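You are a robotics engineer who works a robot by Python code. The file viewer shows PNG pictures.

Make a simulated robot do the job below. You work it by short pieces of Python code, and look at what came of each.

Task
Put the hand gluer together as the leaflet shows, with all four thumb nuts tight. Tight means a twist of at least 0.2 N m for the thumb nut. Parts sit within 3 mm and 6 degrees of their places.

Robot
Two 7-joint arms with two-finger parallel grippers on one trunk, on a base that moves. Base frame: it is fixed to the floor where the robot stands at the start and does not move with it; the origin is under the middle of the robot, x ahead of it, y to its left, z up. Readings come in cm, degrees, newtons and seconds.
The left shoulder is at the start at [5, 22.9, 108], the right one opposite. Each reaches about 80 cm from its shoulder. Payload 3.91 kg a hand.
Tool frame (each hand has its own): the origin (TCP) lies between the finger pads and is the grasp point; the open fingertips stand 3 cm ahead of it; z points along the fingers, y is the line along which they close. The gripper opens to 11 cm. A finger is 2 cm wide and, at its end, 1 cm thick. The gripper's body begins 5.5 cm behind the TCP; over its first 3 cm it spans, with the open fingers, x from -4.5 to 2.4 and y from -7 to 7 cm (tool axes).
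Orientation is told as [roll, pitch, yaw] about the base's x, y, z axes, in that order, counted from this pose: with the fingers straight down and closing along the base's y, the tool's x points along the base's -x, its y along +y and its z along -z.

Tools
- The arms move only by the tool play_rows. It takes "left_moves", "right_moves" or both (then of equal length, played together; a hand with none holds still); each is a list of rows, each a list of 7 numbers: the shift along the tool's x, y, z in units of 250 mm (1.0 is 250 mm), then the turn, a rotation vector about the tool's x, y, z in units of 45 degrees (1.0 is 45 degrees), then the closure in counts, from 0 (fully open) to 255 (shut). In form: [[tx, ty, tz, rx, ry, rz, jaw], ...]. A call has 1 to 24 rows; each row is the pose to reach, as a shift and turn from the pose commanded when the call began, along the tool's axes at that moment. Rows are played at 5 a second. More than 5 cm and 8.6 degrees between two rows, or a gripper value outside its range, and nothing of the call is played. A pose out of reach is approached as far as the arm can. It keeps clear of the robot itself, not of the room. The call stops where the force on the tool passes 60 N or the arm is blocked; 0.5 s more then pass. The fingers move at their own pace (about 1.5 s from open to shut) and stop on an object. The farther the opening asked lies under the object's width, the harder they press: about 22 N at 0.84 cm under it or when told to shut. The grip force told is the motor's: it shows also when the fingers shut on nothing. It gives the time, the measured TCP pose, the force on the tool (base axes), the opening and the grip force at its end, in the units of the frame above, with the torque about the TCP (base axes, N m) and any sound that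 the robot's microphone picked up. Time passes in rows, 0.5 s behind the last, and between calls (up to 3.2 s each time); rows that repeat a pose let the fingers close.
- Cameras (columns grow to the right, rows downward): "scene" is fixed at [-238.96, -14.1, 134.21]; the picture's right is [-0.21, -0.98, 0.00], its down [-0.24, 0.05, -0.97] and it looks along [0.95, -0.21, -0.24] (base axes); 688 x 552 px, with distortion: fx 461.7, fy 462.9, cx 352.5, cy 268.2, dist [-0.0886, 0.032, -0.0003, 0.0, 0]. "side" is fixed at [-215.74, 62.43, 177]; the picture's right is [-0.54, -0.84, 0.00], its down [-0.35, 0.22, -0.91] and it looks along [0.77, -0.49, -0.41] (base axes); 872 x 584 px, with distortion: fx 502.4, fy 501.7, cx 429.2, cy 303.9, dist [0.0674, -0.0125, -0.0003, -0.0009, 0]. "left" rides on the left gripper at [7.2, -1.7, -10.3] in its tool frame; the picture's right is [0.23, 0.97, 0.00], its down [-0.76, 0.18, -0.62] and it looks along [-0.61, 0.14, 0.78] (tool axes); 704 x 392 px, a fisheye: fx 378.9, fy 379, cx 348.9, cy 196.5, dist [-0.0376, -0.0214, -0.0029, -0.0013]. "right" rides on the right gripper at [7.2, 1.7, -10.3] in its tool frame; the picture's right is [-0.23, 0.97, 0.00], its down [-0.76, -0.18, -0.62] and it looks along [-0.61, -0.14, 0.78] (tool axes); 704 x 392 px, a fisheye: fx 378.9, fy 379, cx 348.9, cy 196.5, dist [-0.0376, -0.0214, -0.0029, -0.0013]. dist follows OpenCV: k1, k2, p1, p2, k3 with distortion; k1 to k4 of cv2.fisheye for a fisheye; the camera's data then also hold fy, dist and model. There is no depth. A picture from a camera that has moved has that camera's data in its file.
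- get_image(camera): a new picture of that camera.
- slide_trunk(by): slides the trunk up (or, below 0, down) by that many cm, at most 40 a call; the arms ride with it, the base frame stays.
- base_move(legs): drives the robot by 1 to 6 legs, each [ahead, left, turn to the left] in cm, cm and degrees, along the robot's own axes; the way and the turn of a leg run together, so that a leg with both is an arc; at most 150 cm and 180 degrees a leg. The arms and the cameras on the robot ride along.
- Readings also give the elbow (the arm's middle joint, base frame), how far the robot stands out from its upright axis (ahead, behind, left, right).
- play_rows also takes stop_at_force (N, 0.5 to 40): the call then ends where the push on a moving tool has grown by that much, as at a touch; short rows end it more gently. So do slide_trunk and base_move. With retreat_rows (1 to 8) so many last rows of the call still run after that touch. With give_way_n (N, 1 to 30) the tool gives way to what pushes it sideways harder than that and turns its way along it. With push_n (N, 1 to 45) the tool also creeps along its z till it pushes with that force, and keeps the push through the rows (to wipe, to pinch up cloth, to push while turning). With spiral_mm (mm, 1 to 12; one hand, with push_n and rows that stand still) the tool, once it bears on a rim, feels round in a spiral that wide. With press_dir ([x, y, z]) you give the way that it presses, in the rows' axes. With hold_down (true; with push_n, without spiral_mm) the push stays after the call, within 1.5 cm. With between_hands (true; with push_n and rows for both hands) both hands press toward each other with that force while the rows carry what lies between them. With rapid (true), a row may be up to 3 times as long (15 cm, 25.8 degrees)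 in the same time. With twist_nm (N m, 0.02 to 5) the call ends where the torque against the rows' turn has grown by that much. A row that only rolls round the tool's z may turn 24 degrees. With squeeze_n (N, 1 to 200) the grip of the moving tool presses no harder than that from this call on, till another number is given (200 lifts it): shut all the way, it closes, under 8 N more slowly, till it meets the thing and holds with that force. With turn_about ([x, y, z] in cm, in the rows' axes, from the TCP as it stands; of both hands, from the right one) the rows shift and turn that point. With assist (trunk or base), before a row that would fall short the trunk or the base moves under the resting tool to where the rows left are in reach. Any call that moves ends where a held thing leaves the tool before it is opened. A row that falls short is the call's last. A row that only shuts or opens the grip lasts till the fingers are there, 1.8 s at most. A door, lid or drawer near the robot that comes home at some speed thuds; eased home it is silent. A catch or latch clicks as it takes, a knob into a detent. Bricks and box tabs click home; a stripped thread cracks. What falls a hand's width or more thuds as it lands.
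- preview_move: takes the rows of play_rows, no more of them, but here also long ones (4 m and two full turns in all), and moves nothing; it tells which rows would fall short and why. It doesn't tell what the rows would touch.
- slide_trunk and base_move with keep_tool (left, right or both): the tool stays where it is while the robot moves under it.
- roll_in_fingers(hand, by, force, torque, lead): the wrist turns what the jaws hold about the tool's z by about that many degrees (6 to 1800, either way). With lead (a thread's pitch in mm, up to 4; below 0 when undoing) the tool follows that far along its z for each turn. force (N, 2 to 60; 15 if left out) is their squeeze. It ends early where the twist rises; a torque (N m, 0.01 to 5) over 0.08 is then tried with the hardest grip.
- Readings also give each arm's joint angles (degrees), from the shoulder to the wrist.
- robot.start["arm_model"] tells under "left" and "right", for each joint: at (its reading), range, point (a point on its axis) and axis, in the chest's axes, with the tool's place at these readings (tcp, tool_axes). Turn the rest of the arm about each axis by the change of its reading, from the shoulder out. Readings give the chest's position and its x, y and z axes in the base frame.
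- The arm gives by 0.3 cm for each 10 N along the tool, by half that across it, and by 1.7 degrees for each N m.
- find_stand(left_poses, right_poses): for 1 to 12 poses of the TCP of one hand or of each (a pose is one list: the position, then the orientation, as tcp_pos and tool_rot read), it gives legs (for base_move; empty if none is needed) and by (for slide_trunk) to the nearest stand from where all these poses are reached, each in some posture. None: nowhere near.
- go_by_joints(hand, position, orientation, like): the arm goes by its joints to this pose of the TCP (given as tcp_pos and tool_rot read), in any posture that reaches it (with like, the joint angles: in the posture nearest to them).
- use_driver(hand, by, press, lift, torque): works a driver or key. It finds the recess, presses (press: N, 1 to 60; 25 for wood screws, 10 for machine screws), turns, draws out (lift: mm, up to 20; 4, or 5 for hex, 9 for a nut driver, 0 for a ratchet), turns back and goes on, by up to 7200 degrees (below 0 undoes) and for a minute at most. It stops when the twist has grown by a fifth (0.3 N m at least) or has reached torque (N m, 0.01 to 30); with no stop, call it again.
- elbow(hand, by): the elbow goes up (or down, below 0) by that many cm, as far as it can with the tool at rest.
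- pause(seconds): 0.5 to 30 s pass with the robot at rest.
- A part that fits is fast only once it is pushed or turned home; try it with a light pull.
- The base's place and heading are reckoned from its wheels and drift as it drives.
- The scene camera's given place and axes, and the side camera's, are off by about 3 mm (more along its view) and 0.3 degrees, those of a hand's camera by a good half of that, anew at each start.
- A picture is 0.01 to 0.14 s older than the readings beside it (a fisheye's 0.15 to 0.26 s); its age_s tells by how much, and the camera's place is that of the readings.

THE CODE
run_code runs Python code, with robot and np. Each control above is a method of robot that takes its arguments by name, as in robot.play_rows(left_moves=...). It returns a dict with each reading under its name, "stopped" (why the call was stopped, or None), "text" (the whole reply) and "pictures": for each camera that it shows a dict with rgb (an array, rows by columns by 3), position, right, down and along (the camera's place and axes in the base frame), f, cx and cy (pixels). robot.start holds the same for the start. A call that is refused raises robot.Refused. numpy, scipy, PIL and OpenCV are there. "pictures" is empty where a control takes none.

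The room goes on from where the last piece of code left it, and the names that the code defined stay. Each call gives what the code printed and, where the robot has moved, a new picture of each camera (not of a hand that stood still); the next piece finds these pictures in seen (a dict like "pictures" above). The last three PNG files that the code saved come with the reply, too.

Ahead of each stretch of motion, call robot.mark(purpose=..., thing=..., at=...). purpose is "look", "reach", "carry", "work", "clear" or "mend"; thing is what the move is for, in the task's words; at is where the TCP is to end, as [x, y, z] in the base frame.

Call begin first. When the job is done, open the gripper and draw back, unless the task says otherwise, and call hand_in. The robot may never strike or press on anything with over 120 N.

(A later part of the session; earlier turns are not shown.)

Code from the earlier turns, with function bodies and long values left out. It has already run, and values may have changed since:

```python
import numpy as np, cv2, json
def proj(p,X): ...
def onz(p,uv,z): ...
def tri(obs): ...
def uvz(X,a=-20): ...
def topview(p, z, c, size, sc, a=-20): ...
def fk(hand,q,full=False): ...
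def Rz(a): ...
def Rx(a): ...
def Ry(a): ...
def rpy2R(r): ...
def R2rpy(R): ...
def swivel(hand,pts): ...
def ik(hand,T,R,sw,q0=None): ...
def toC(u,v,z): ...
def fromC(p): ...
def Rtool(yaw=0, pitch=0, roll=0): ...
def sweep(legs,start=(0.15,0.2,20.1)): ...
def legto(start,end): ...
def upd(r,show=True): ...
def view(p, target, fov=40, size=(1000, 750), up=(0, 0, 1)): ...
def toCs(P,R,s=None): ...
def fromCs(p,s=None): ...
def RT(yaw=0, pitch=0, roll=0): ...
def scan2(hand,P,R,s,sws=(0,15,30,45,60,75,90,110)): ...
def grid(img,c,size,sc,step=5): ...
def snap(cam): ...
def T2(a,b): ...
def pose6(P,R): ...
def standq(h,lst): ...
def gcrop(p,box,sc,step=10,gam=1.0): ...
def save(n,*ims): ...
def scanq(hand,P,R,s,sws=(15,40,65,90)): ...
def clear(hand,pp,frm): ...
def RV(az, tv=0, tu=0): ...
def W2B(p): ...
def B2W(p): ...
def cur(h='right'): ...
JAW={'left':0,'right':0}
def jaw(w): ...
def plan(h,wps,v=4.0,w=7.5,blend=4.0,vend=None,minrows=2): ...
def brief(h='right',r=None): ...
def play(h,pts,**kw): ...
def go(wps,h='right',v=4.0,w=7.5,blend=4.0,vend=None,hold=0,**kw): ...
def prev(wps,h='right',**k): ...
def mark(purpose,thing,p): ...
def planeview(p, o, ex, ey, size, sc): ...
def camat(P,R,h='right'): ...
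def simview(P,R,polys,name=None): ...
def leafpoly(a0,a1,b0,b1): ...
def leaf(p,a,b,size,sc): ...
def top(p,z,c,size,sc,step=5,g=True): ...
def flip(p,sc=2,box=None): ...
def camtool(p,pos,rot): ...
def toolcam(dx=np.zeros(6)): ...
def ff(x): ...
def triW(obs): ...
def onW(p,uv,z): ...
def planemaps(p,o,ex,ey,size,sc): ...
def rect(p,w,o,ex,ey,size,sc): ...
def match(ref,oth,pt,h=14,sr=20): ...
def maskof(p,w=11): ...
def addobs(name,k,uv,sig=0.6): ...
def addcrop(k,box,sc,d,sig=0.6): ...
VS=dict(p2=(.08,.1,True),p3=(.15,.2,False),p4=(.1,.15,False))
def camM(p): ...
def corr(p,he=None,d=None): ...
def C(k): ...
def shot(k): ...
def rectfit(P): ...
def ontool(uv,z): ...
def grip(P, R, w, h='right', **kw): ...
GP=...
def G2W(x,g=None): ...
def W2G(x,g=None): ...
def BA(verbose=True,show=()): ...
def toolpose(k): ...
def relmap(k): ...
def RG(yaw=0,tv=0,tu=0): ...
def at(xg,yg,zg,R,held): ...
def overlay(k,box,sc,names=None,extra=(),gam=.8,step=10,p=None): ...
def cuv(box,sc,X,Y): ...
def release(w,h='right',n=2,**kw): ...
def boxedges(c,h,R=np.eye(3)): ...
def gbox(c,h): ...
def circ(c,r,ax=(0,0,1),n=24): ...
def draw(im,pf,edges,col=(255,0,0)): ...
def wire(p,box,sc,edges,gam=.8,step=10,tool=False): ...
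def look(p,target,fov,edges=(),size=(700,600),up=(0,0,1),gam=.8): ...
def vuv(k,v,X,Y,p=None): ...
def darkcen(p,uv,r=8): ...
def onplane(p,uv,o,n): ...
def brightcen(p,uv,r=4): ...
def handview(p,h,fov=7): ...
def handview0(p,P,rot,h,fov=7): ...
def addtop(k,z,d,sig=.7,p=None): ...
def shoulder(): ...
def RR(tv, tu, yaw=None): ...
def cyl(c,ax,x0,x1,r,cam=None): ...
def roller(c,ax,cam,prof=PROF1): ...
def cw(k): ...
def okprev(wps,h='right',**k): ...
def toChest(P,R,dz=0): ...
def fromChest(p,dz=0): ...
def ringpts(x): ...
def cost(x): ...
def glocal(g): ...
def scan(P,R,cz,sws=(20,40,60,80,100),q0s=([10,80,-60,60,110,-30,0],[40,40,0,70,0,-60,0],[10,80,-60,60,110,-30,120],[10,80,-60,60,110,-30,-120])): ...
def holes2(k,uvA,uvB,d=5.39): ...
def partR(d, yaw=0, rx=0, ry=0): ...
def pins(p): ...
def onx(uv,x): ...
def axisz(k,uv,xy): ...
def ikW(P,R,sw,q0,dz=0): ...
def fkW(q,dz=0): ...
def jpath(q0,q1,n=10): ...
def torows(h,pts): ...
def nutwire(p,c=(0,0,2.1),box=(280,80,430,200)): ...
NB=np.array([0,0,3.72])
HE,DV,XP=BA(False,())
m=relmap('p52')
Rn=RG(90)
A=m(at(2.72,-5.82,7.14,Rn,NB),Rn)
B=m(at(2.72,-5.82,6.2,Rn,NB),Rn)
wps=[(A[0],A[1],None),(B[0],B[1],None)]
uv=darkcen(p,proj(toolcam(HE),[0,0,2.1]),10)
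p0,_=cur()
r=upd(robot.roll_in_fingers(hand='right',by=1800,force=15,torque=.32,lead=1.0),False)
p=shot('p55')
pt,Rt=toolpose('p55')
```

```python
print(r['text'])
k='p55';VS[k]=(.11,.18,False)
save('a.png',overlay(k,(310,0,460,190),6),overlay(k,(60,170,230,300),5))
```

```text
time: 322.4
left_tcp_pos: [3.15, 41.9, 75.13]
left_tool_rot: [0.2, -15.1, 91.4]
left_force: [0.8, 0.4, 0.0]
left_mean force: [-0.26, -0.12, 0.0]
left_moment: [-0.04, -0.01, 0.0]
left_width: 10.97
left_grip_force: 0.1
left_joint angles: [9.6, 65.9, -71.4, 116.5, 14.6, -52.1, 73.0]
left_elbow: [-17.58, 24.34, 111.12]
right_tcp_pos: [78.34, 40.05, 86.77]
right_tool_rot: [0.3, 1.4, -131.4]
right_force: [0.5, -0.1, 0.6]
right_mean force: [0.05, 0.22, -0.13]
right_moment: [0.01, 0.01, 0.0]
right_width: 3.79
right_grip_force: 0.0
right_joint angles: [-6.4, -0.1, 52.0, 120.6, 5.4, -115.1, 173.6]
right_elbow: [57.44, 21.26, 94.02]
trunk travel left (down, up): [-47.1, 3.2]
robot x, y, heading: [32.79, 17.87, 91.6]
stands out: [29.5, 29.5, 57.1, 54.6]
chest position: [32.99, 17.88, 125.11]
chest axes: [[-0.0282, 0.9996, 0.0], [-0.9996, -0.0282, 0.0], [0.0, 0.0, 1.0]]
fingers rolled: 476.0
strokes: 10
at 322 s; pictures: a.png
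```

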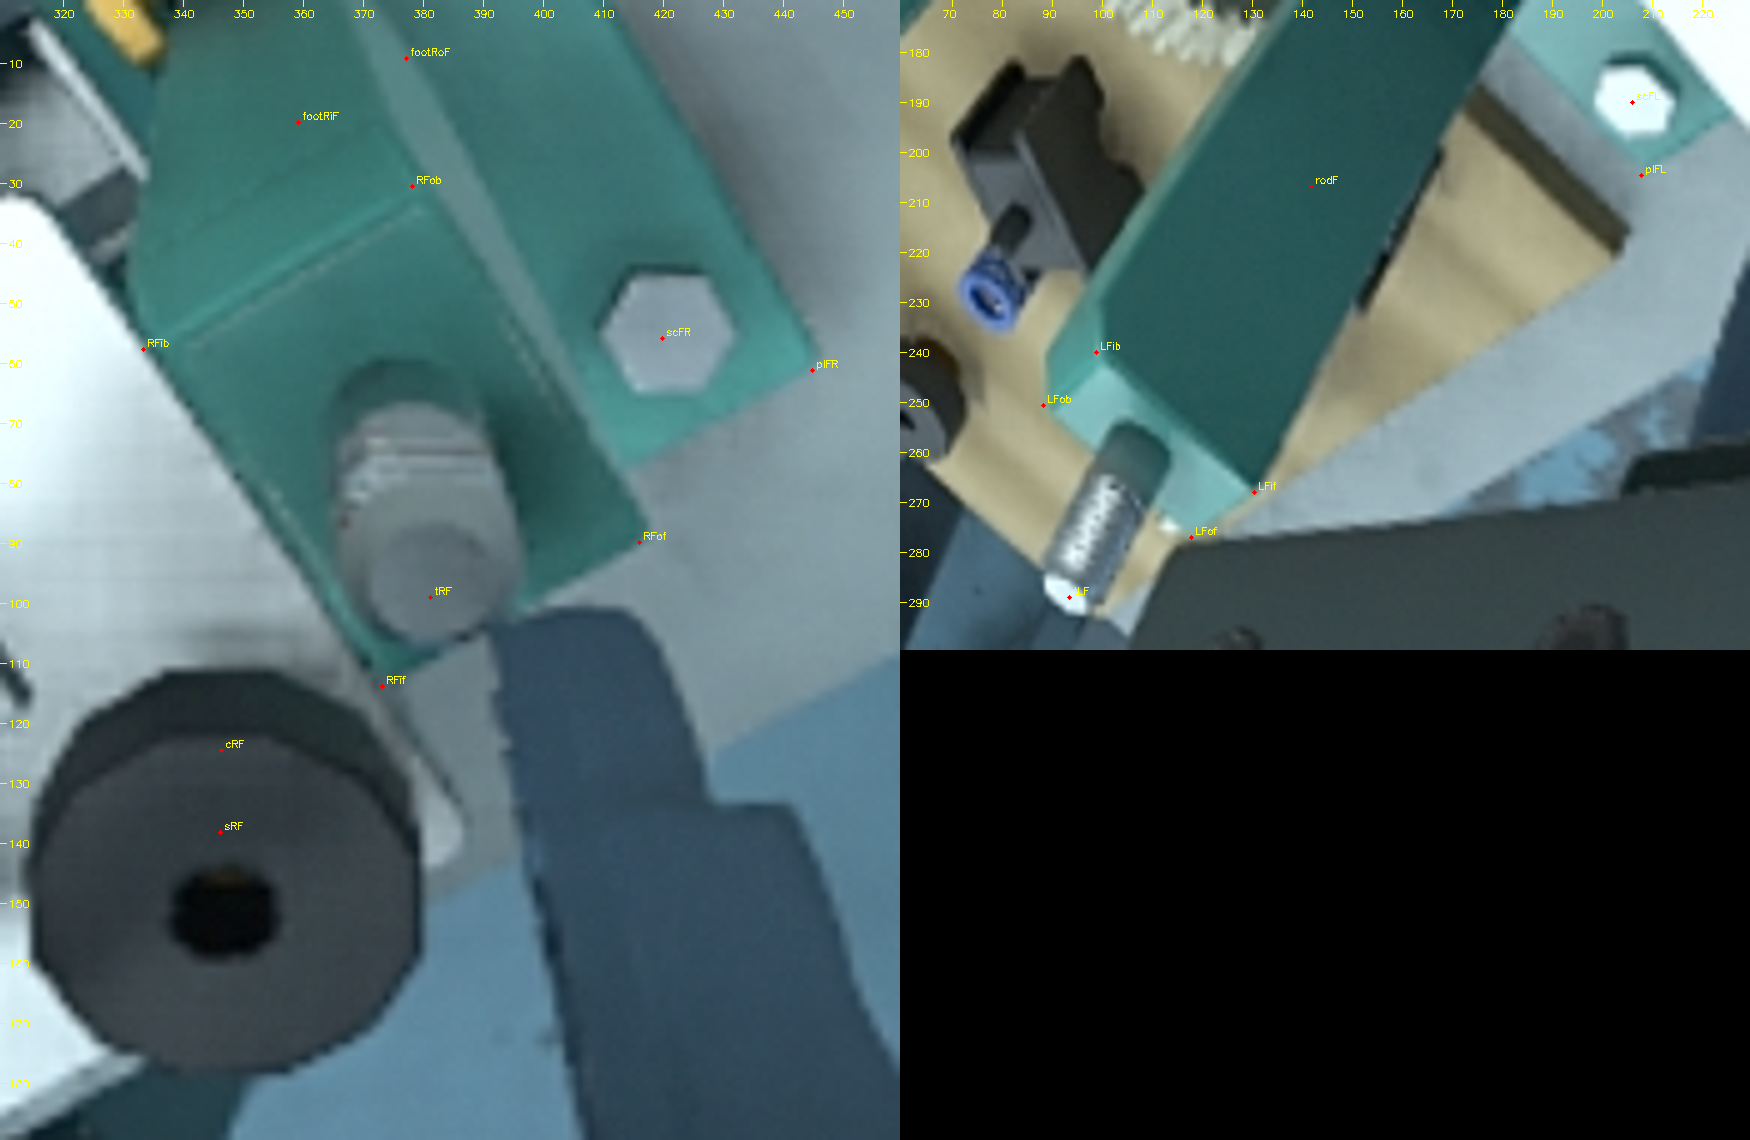

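```python
addcrop(k,(310,0),6,dict(scFR=(666,331),plFR=(819,358),RFob=(424,182),RFib=(146,337),RFof=(651,531),RFif=(385,680),tRF=(436,581)))
addcrop(k,(60,170),5,dict(scFL=(1634-900,100),plFL=(1642-900,172),LFib=(1103-900,358),LFob=(1048-900,408),LFif=(1256-900,488),tLF=(1068-900,592)))
addcrop(k,(60,0),2.6,dict(sLB=(91,31)),sig=.9)
HE,DV,XP=BA(False,());pt,Rt=toolpose(k);print(DV[k],'tcp',W2G(pt),'tip',W2G(pt+3*Rt[:,2]),Rz(-GP['yaw'])@Rt[:,2])
print(axisz(k,cuv((310,0),6,224,913),(2.69,-5.8)))
```

```text
[-0.03 -0.   -0.01 -0.05  0.07 -0.13] tcp [ 2.74 -5.76  9.99] tip [ 2.78 -5.69  6.99] [ 0.01  0.02 -1.  ]
(np.float64(8.179999999999932), np.float64(0.0729929575057207))
at 322 s; pictures: none, as the robot has not moved
```

```python
def rollpts(P,R,deg,j,step=22.5):
    n=int(np.ceil(abs(deg)/step-1e-6));return [(np.array(P,float),R@Rz(deg*(i+1)/n),j) for i in range(n)]
m=relmap('p55');pt,Rt=toolpose('p55')
yaw0=R2rpy(Rz(-90)@Rt)[2];print(yaw0)
P,R=m(G2W((2.69,-5.8,10.05)),RV(yaw0));jo=jaw(3.15)
pts=[(P,R,jo)]+rollpts(P,R,-360,jo)
print(robot.preview_move(right_moves=torows('right',pts))['text'])
pts2=[(P,R,jo)]+rollpts(P,R,-330,jo)
print(robot.preview_move(right_moves=torows('right',pts2))['text'])
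```

```text
158.353541781664
right hand would fall short: row 17 (row 17: joint 6, 7 at its end (1 is at the shoulder); short by 0.2 cm and 6.0 degrees; another posture of the arm reaches the last pose; with assist the robot looks for a place from which the rows are in reach)
every row is in reach
at 322 s; pictures: scene, side
```

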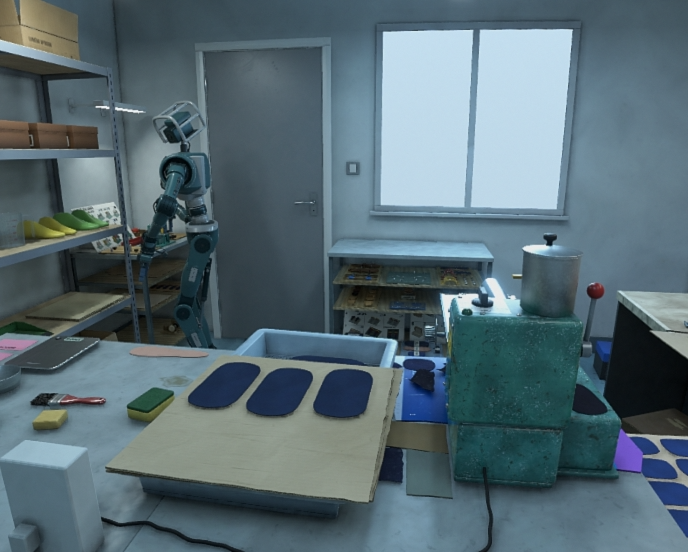

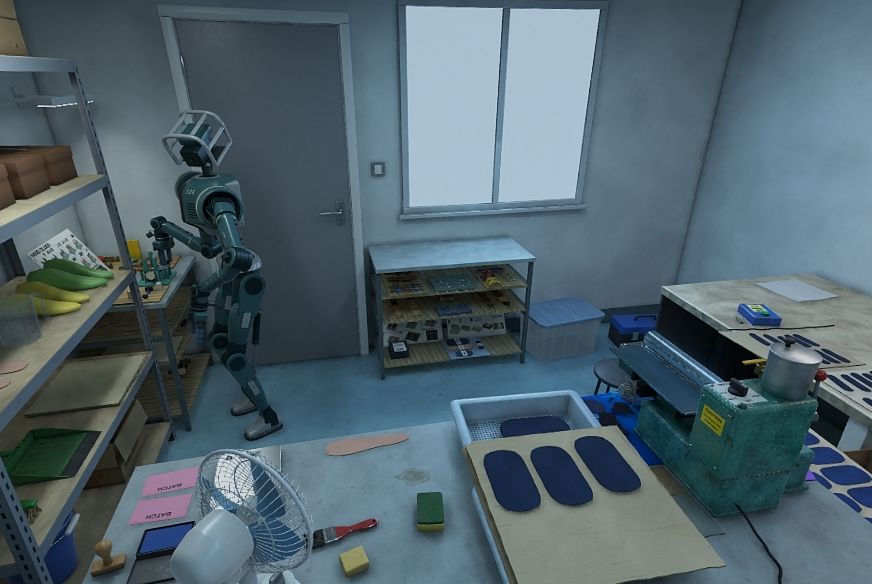

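```python
mark('work','thumb nut',P)
pts=[(P,R,jo)]+rollpts(P,R,-300,jo);r=play('right',pts+[pts[-1]])
p=shot('p56');save('a.png',nutwire(p,(0,0,1.87)))
```

```text
t 325.8 stop None | p [59.83 64.42 86.79] rpy [ 0.3 -0.2 98.7] F [-0.7  0.6 -0.4] M [-0.01  0.03  0.03] w 3.17 g 0.1
   q [-51.8, 52.2, 30.3, 119.8, 56.7, -79.3, -69.9] elbow [ 72.4  37.8 112.5] chest z 125.1
   >> right joints allow a turn about the tool's z of: [290.0, -110.0]
p56 cam in tool [  7.28   1.63 -10.42] rot [0.21 0.07 0.05]
at 326 s; pictures: scene, right, side, a.png
```

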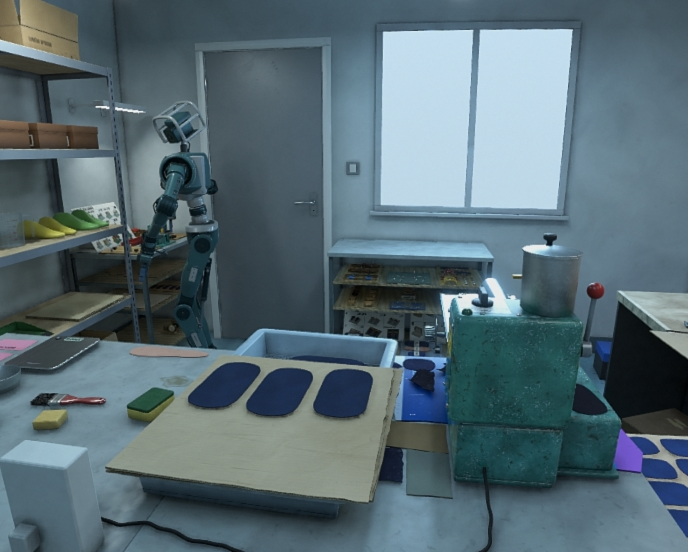

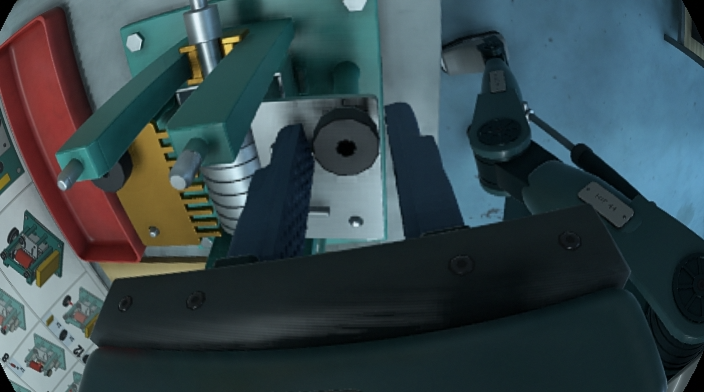

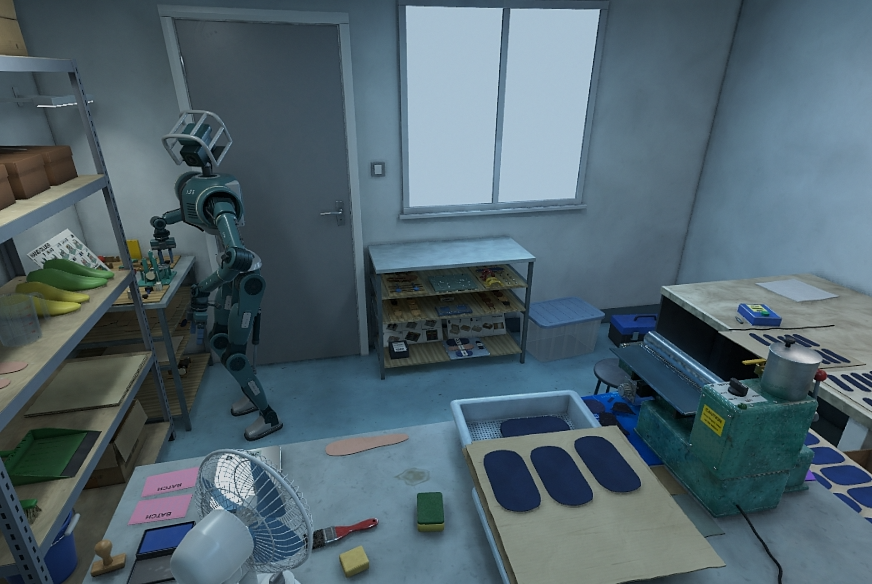

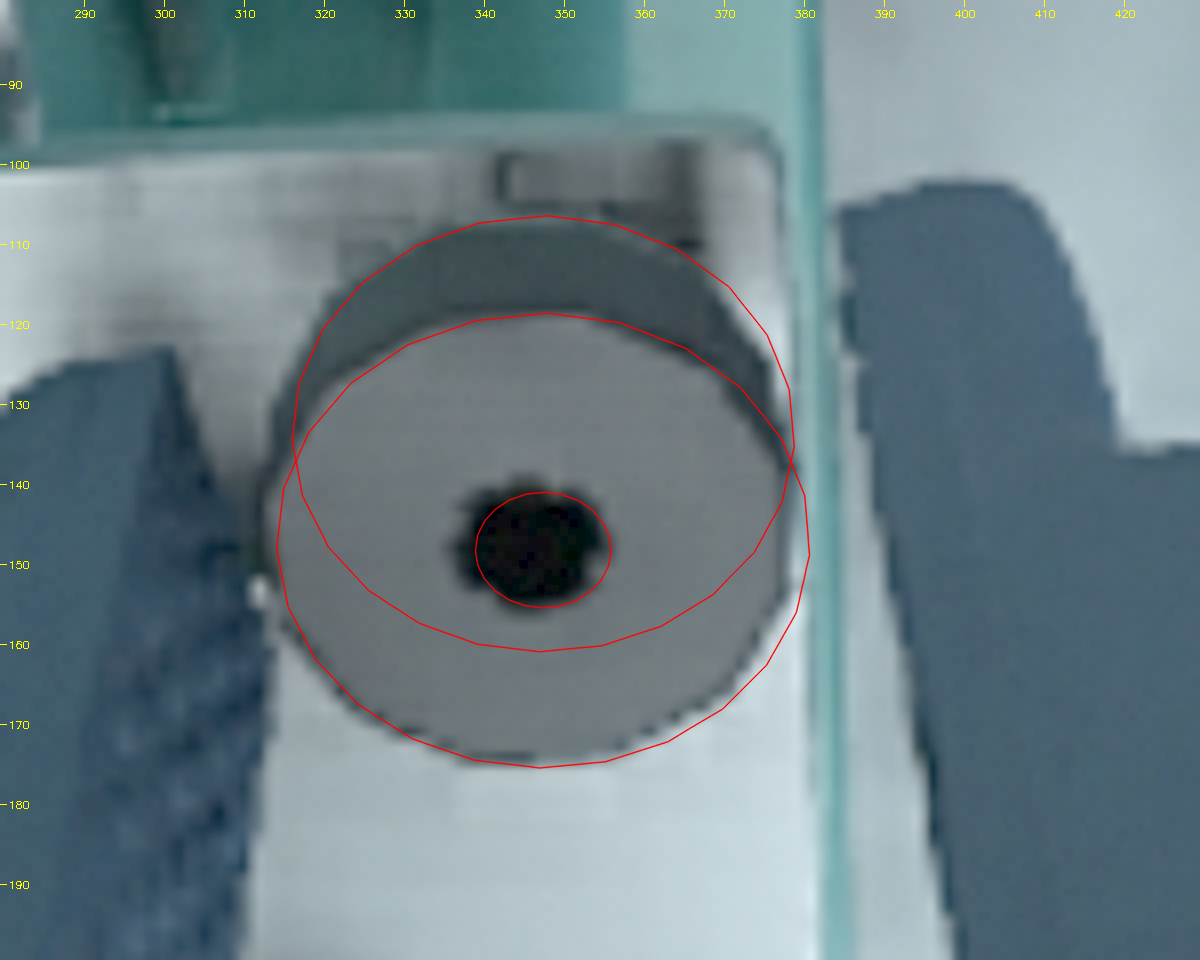

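```python
JC=255.;JO=jaw(3.15)
def rrows(deg,j,dz=0,step=22.5):
    n=int(np.ceil(abs(deg)/step-1e-6));return [[0,0,dz/25,0,0,deg*(i+1)/n/45,float(j)] for i in range(n)]
def fwd(deg,tw=.15,step=22.5,j=None):
    j=JC if j is None else j
    r=upd(robot.play_rows(right_moves=[[0,0,0,0,0,0,j]]+rrows(deg,j,0,step),twist_nm=tw),False);JAW['right']=j;brief('right',r);return r
def back(deg,dz=.04):
    r=upd(robot.play_rows(right_moves=[[0,0,0,0,0,0,JO],[0,0,dz/25,0,0,0,JO]]+rrows(-deg,JO,dz)),False);JAW['right']=JO;brief('right',r);return r
p0,_=cur();mark('work','thumb nut',p0-[0,0,.2])
r=fwd(200)
if not r['stopped']:
    r=back(255)
    if not r['stopped']: r=fwd(255)
p=shot('p57');save('a.png',nutwire(p,(0,0,1.95)))
```

```text
t 328.5 stop None | p [59.97 64.53 86.84] rpy [  -0.1   -0.2 -101.7] F [4.1 1.9 0.5] M [ 0.01 -0.09  0.04] w 2.45 g 22.1
   q [-29.6, 25.1, 36.2, 119.7, 37.1, -103.6, 108.0] elbow [ 62.1  34.9 100.3] chest z 125.11
   >> right joints allow a turn about the tool's z of: [90.0, -310.0]
t 332.4 stop None | p [59.78 64.38 86.74] rpy [  0.    0.  153.8] F [0.8 0.5 0.1] M [0.02 0.02 0.03] w 3.14 g 0.1
   q [-51.3, 51.7, 30.3, 119.9, 56.2, -80.0, -125.2] elbow [ 72.6  38.2 112.3] chest z 125.09
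   >> right joints allow a turn about the tool's z of: [340.0, -50.0]
t 335.7 stop None | p [59.89 64.48 86.69] rpy [   0.1   -0.4 -102. ] F [ 3.8  0.5 -0.5] M [ 0.04 -0.01  0.02] w 2.5 g 21.5
   q [-29.6, 25.0, 36.0, 119.7, 36.7, -103.5, 108.5] elbow [ 62.   34.9 100.4] chest z 125.15
   >> right joints allow a turn about the tool's z of: [90.0, -310.0]
p57 cam in tool [  7.08   1.71 -10.46] rot [0.21 0.11 0.19]
at 336 s; pictures: scene, right, side, a.png
```

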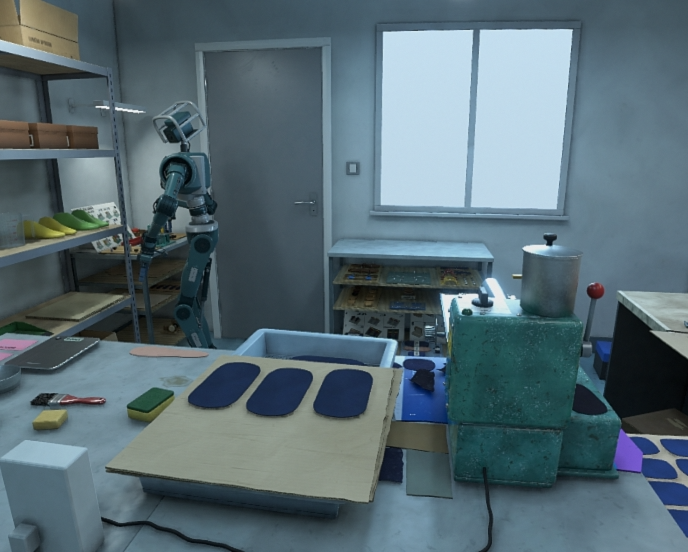

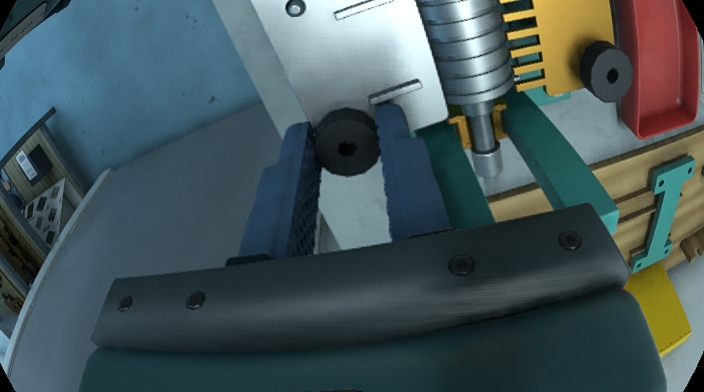

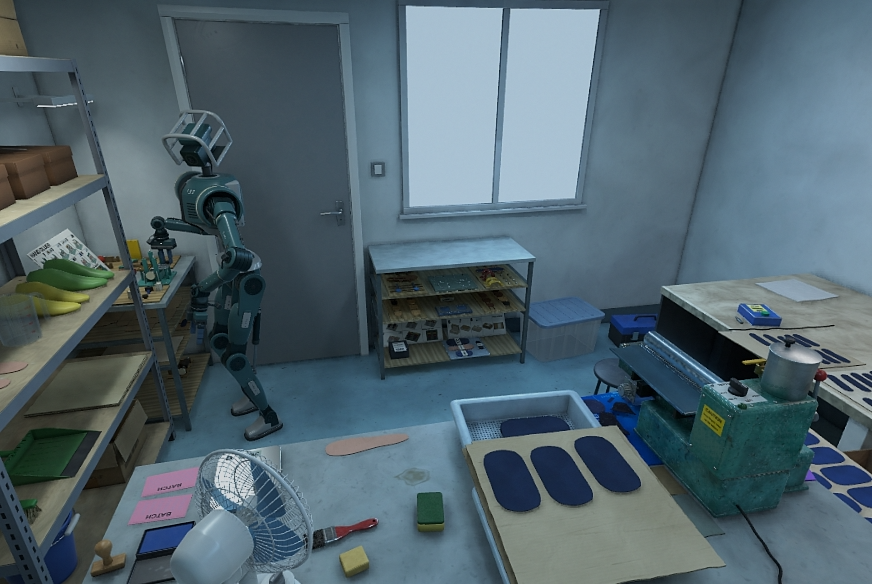

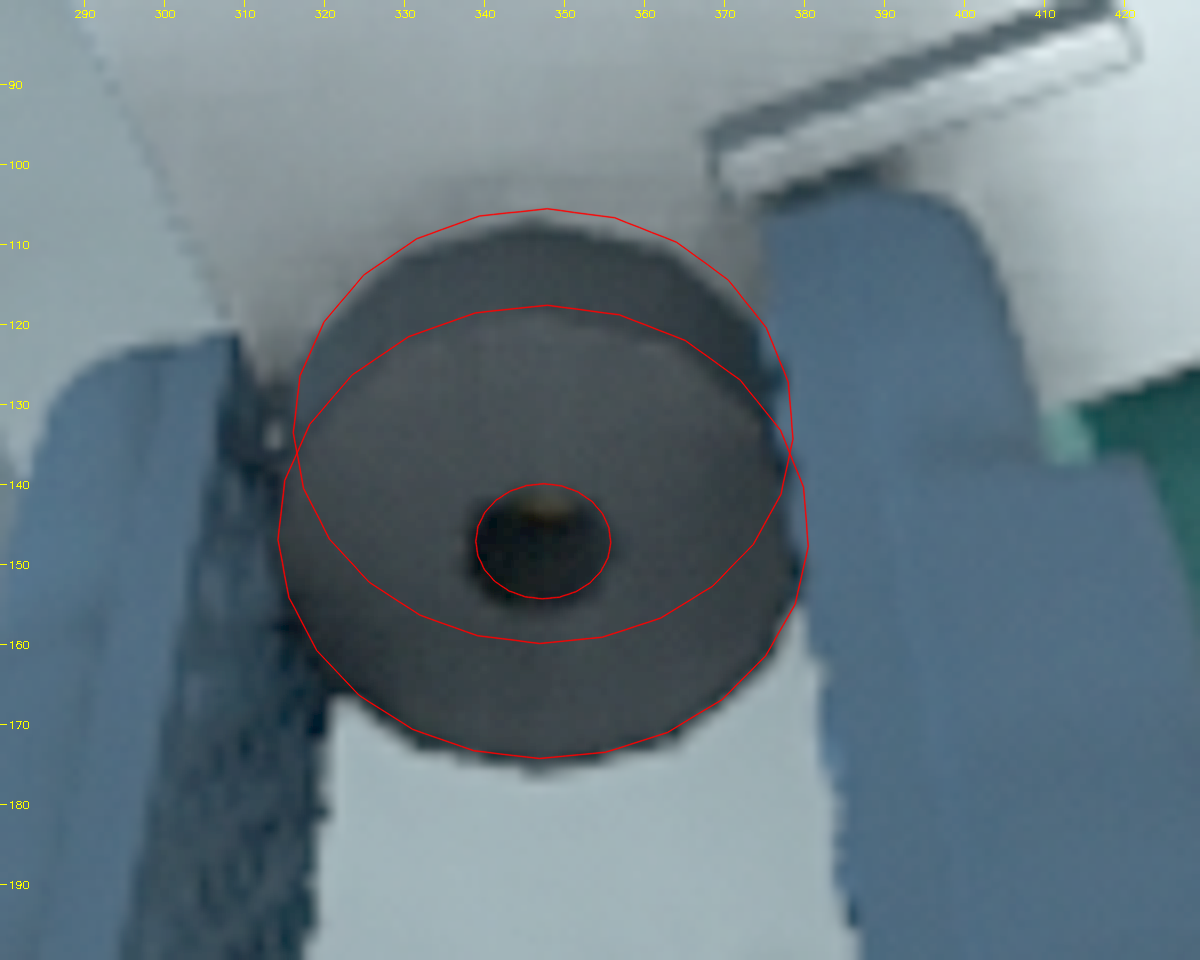

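```python
def back(deg,dz=.04,d=(0,0,0)):
    p0,R0_=cur();s=R0_.T@np.array(d,float)+[0,0,dz]
    rows=[[0,0,0,0,0,0,JO],[*map(float,s/25),0,0,0,JO]]+[[*map(float,s/25),*x[3:]] for x in rrows(-deg,JO)]
    r=upd(robot.play_rows(right_moves=rows),False);JAW['right']=JO;brief('right',r);return r
p0,_=cur();mark('work','thumb nut',p0-[0,0,.15])
for i in range(4):
    r=back(255,.04,(.06,.02,0) if i==0 else (0,0,0))
    if r['stopped']: break
    r=fwd(255)
    if r['stopped']: break
p=shot('p58');save('a.png',nutwire(p,(0,0,2.05)))
```

```text
t 338.9 stop None | p [59.83 64.49 86.7 ] rpy [  0.    0.  153.8] F [0.3 0.3 0.4] M [-0.05  0.01 -0.01] w 3.22 g 0.0
   q [-50.1, 50.4, 30.0, 119.5, 55.4, -80.7, -126.3] elbow [ 72.2  37.6 111.8] chest z 125.18
   >> right joints allow a turn about the tool's z of: [340.0, -50.0]
t 342.5 stop None | p [59.95 64.49 86.7 ] rpy [   0.1    0.1 -101.3] F [-0.1  4.2 -0.6] M [-0.04  0.02  0.07] w 2.35 g 21.9
   q [-29.7, 24.7, 36.3, 119.6, 37.2, -103.1, 107.5] elbow [ 62.   34.9 100.6] chest z 125.12
   >> right joints allow a turn about the tool's z of: [90.0, -310.0]
t 346.0 stop None | p [59.79 64.49 86.69] rpy [  0.   -0.2 153.9] F [ 0.6 -0.3 -0.2] M [ 0.01  0.05 -0.01] w 3.12 g 0.0
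   q [-51.4, 52.0, 30.0, 119.5, 56.3, -79.4, -125.3] elbow [ 72.8  37.8 112.4] chest z 125.17
   >> right joints allow a turn about the tool's z of: [340.0, -50.0]
t 350.0 stop None | p [59.82 64.49 86.64] rpy [   0.     0.  -101.2] F [ 0.6 -0.7 -0.7] M [ 0.03 -0.03  0.03] w 2.46 g 21.9
   q [-29.9, 25.2, 36.1, 119.7, 37.4, -103.1, 107.8] elbow [ 62.3  34.7 100.4] chest z 125.01
   >> right joints allow a turn about the tool's z of: [90.0, -310.0]
t 354.1 stop None | p [60.07 64.45 86.82] rpy [  0.   -0.1 153.6] F [-0.1  0.4 -0.8] M [-0.01  0.02 -0.03] w 3.13 g 0.0
   q [-50.5, 50.4, 30.2, 119.5, 55.5, -80.6, -126.2] elbow [ 72.1  37.6 111.8] chest z 125.18
   >> right joints allow a turn about the tool's z of: [340.0, -50.0]
t 355.7 stop stopped in row 4 (right hand): the torque grew by the amount asked; the commanded pose is now the measured one | p [59.92 64.42 86.77] rpy [ -0.2  -0.1 117.1] F [-0.7  0.5  0.2] M [-0.02 -0.03 -0.11] w 2.31 g 22.0
   q [-44.4, 43.4, 31.0, 119.9, 51.5, -87.4, -94.5] elbow [ 70.2  36.2 108.6] chest z 124.98
   >> right joints allow a turn about the tool's z of: [310.0, -90.0]
   >> stopped in row 4 (right hand): the torque grew by the amount asked; the commanded pose is now the measured one
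p58 cam in tool [  7.28   1.58 -10.43] rot [0.05 0.2  0.09]
at 356 s; pictures: scene, right, side, a.png
```

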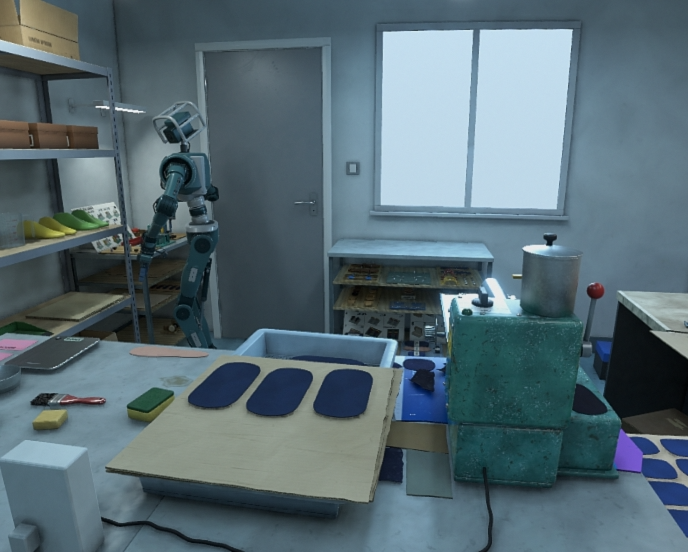

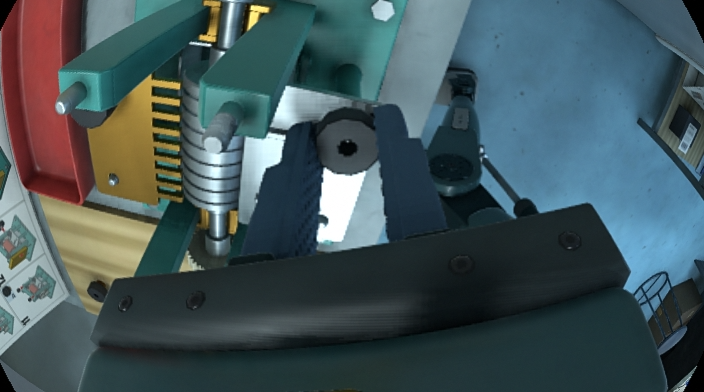

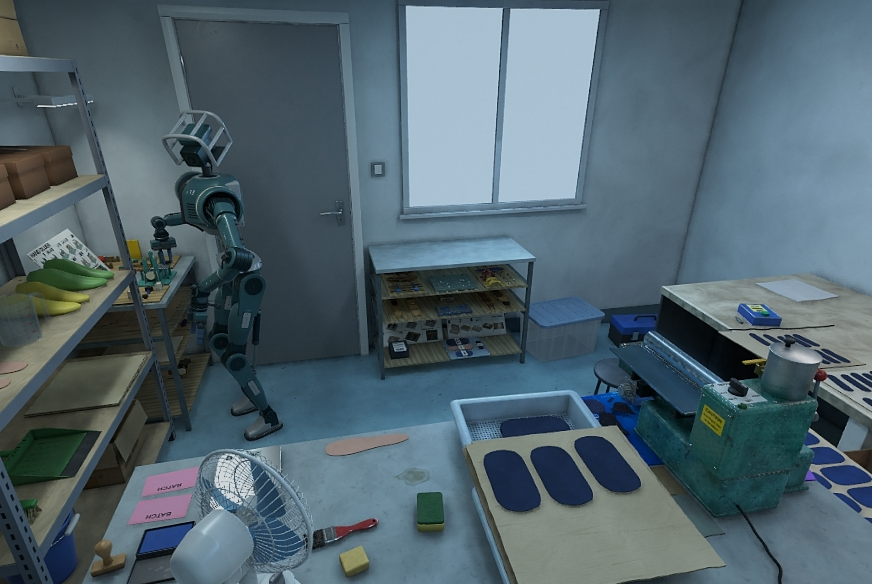

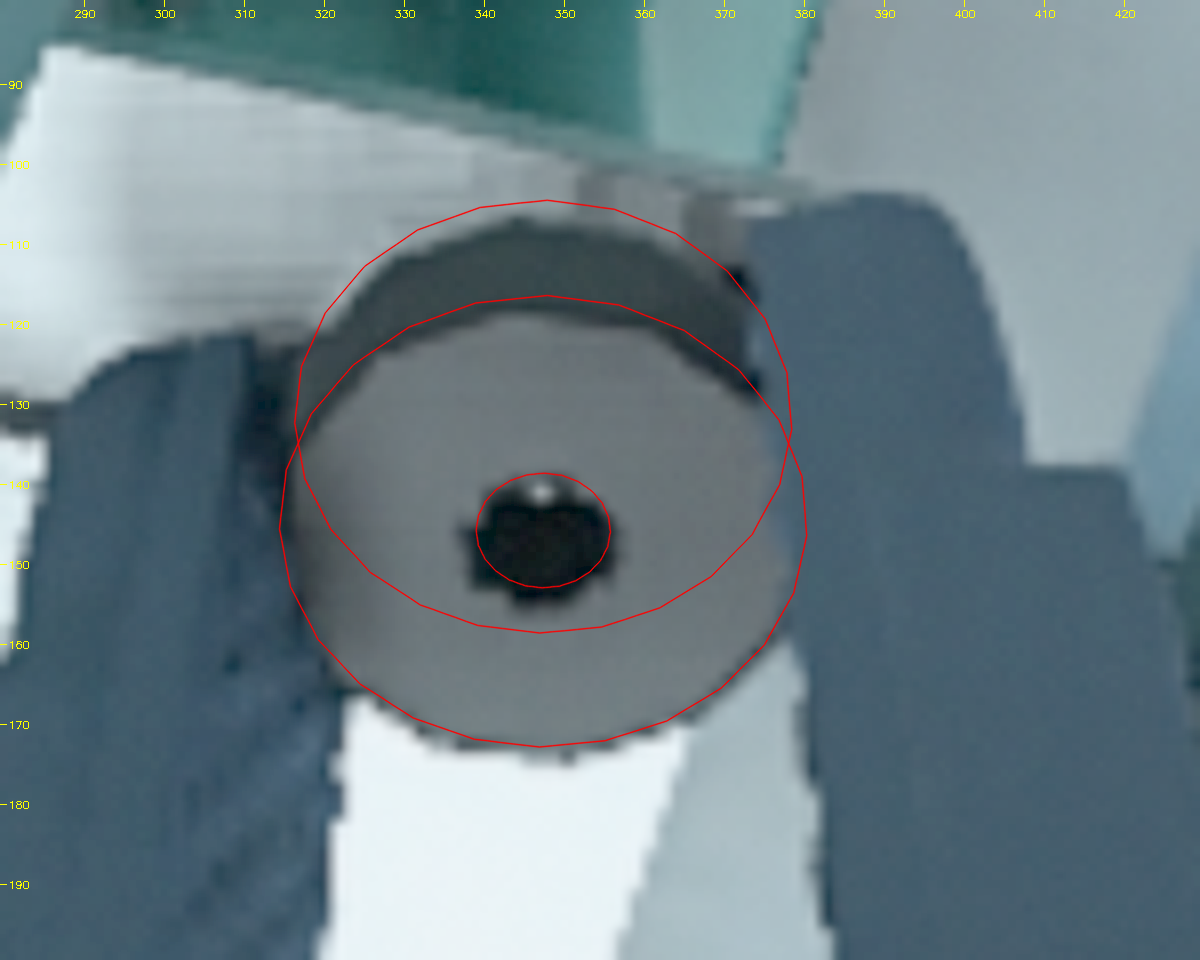

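```python
p0,_=cur();mark('work','thumb nut',p0)
rows=rrows(30,JC,0,2.5)
r=upd(robot.play_rows(right_moves=rows+[rows[-1]]*1,twist_nm=.45),False);brief('right',r)
p=shot('p59');save('a.png',nutwire(p,(0,0,2.05)))
```

```text
t 358.4 stop None | p [59.92 64.43 86.76] rpy [ 0.   0.  87.9] F [ 0.1 -0.1  0.4] M [0.02 0.01 0.2 ] w 2.31 g 22.5
   q [-39.1, 36.9, 32.2, 119.9, 47.0, -93.4, -70.3] elbow [ 67.5  35.5 105.2] chest z 124.98
   >> right joints allow a turn about the tool's z of: [280.0, -120.0]
p59 cam in tool [  7.28   1.76 -10.37] rot [ 0.23 -0.01  0.09]
at 358 s; pictures: scene, right, side, a.png
```

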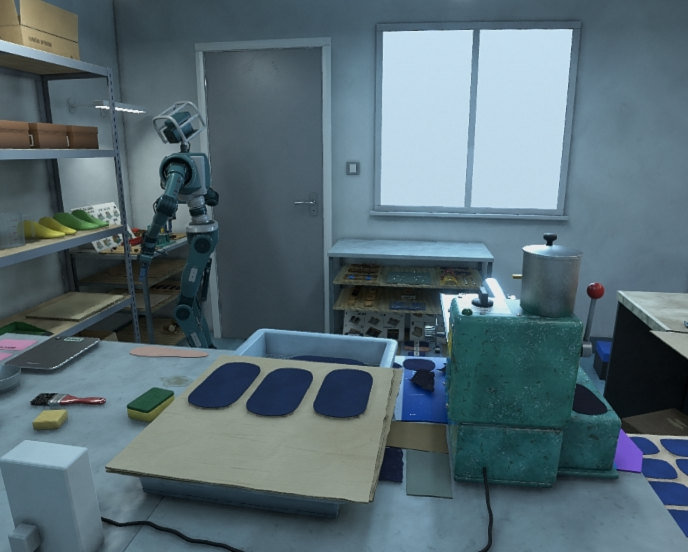

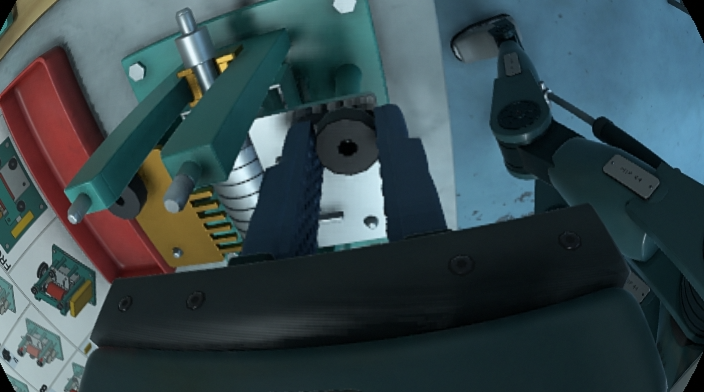

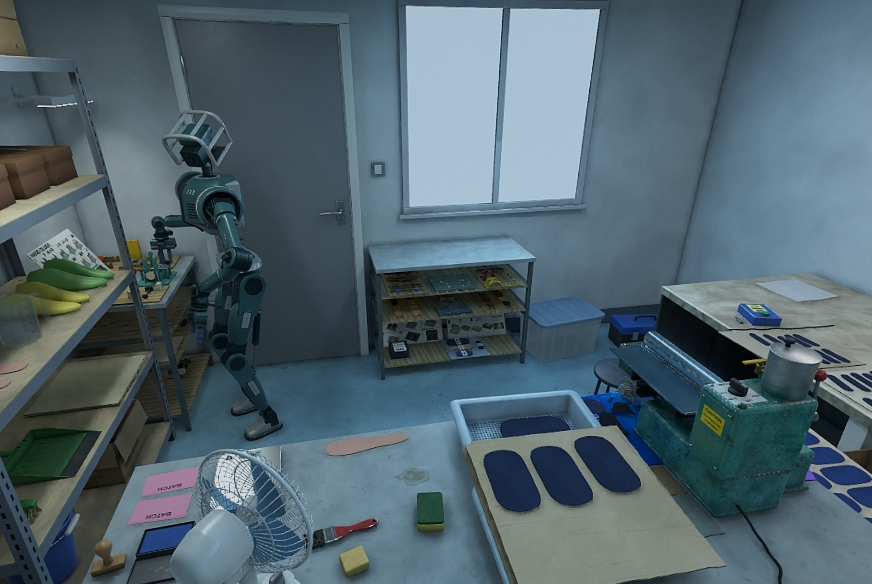

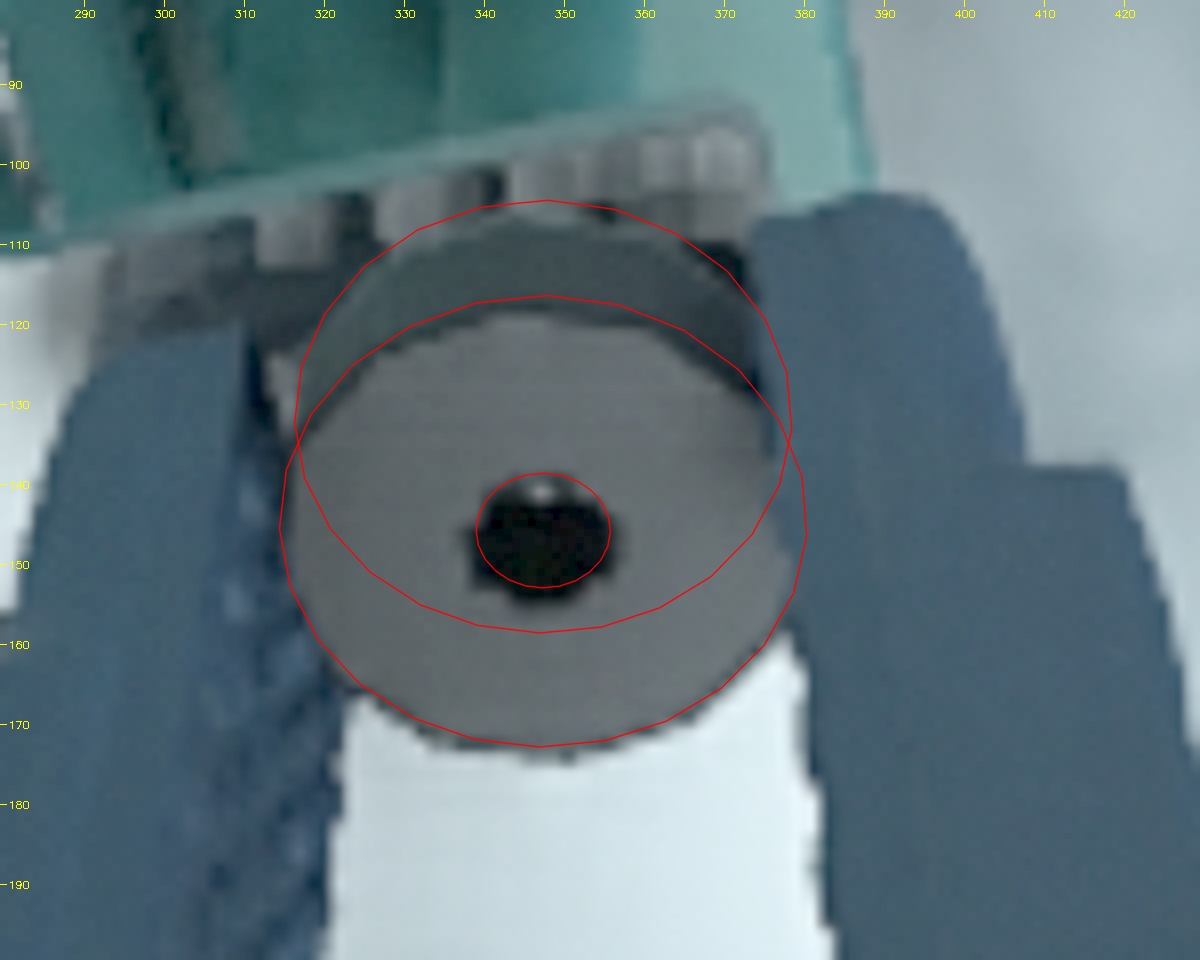

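```python
def meanM(n=12):
    M=[]
    for i in range(n):
        r=robot.get_image(camera='right');M.append(r['right_moment'])
    M=np.array(M);return M.mean(0),M.std(0)
print(meanM())
rows=rrows(25,JC,0,2.5)
r=upd(robot.play_rows(right_moves=rows+[rows[-1]]*1,twist_nm=.2),False);brief('right',r)
print(meanM())
p=shot('p60');save('a.png',nutwire(p,(0,0,2.05)))
```

```text
Traceback (most recent call last):
  File "code143", line 6, in <module>
    print(meanM())
          ~~~~~^^
  File "code143", line 4, in meanM
    r=robot.get_image(camera='right');M.append(r['right_moment'])
                                               ~^^^^^^^^^^^^^^^^
KeyError: 'right_moment'
at 358 s; pictures: none, as the robot has not moved
```

```python
rows=rrows(25,JC,0,2.5)
r=upd(robot.play_rows(right_moves=rows+[rows[-1]]*1,twist_nm=.2),False);brief('right',r)
p=shot('p60');save('a.png',nutwire(p,(0,0,2.05)))
```

```text
t 360.6 stop None | p [59.91 64.44 86.76] rpy [-0.1  0.1 63.3] F [-0.1 -0.3  0. ] M [ 0.04 -0.02  0.25] w 2.31 g 22.0
   q [-34.9, 31.7, 33.7, 119.8, 43.0, -98.1, -50.2] elbow [ 65.5  35.4 103. ] chest z 124.98
   >> right joints allow a turn about the tool's z of: [250.0, -140.0]
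p60 cam in tool [  7.22   1.7  -10.39] rot [ 0.05 -0.09  0.22]
at 361 s; pictures: scene, right, side, a.png
```

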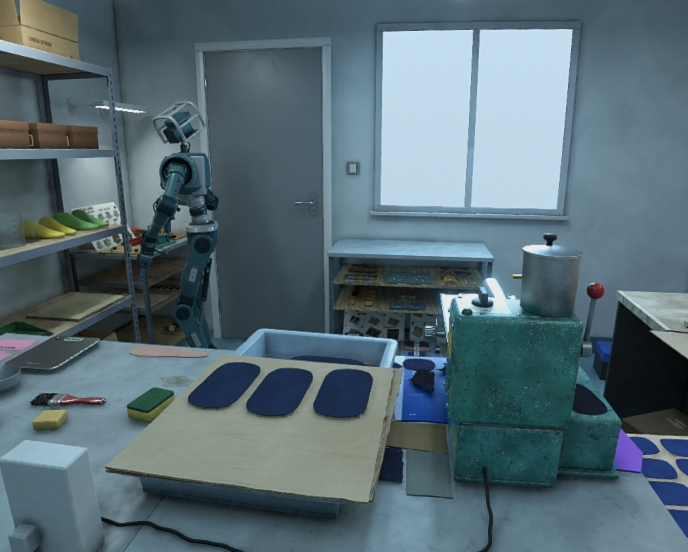

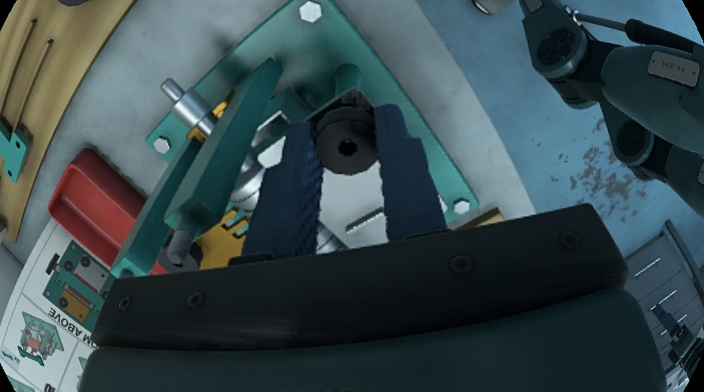

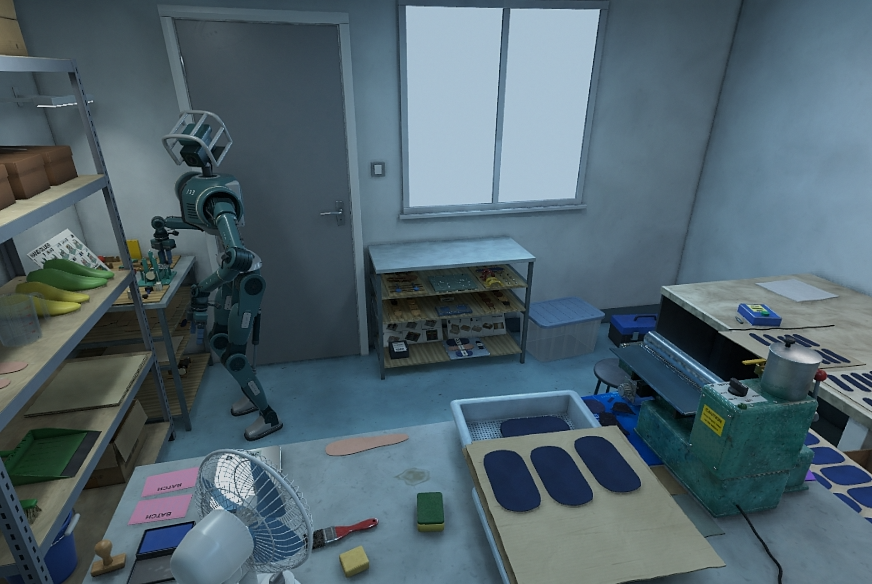

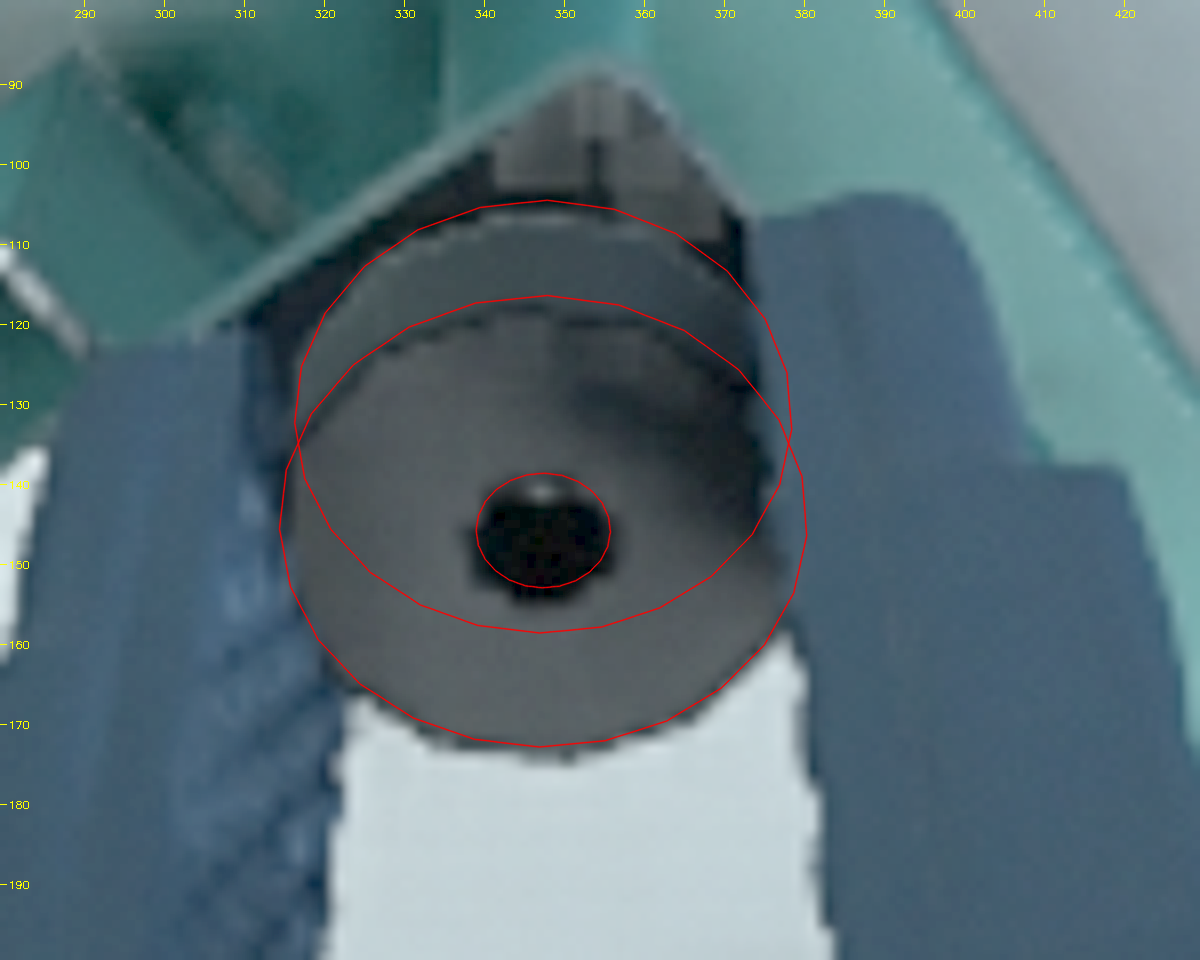

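```python
rows=rrows(25,JC,0,3.2)
r=upd(robot.play_rows(right_moves=rows,twist_nm=.2),False);brief('right',r)
p=shot('p61');save('a.png',nutwire(p,(0,0,2.05)))
```

```text
t 362.5 stop None | p [59.92 64.44 86.76] rpy [-0.2 -0.2 38.2] F [ 1.   0.1 -0.3] M [-0.03 -0.01  0.31] w 2.31 g 21.9
   q [-29.9, 25.2, 36.2, 119.8, 37.5, -103.2, -31.6] elbow [ 62.3  35.  100.3] chest z 124.98
   >> right joints allow a turn about the tool's z of: [230.0, -170.0]
p61 cam in tool [  7.19   1.43 -10.26] rot [-0.05  0.04  0.04]
at 362 s; pictures: scene, right, side, a.png
```

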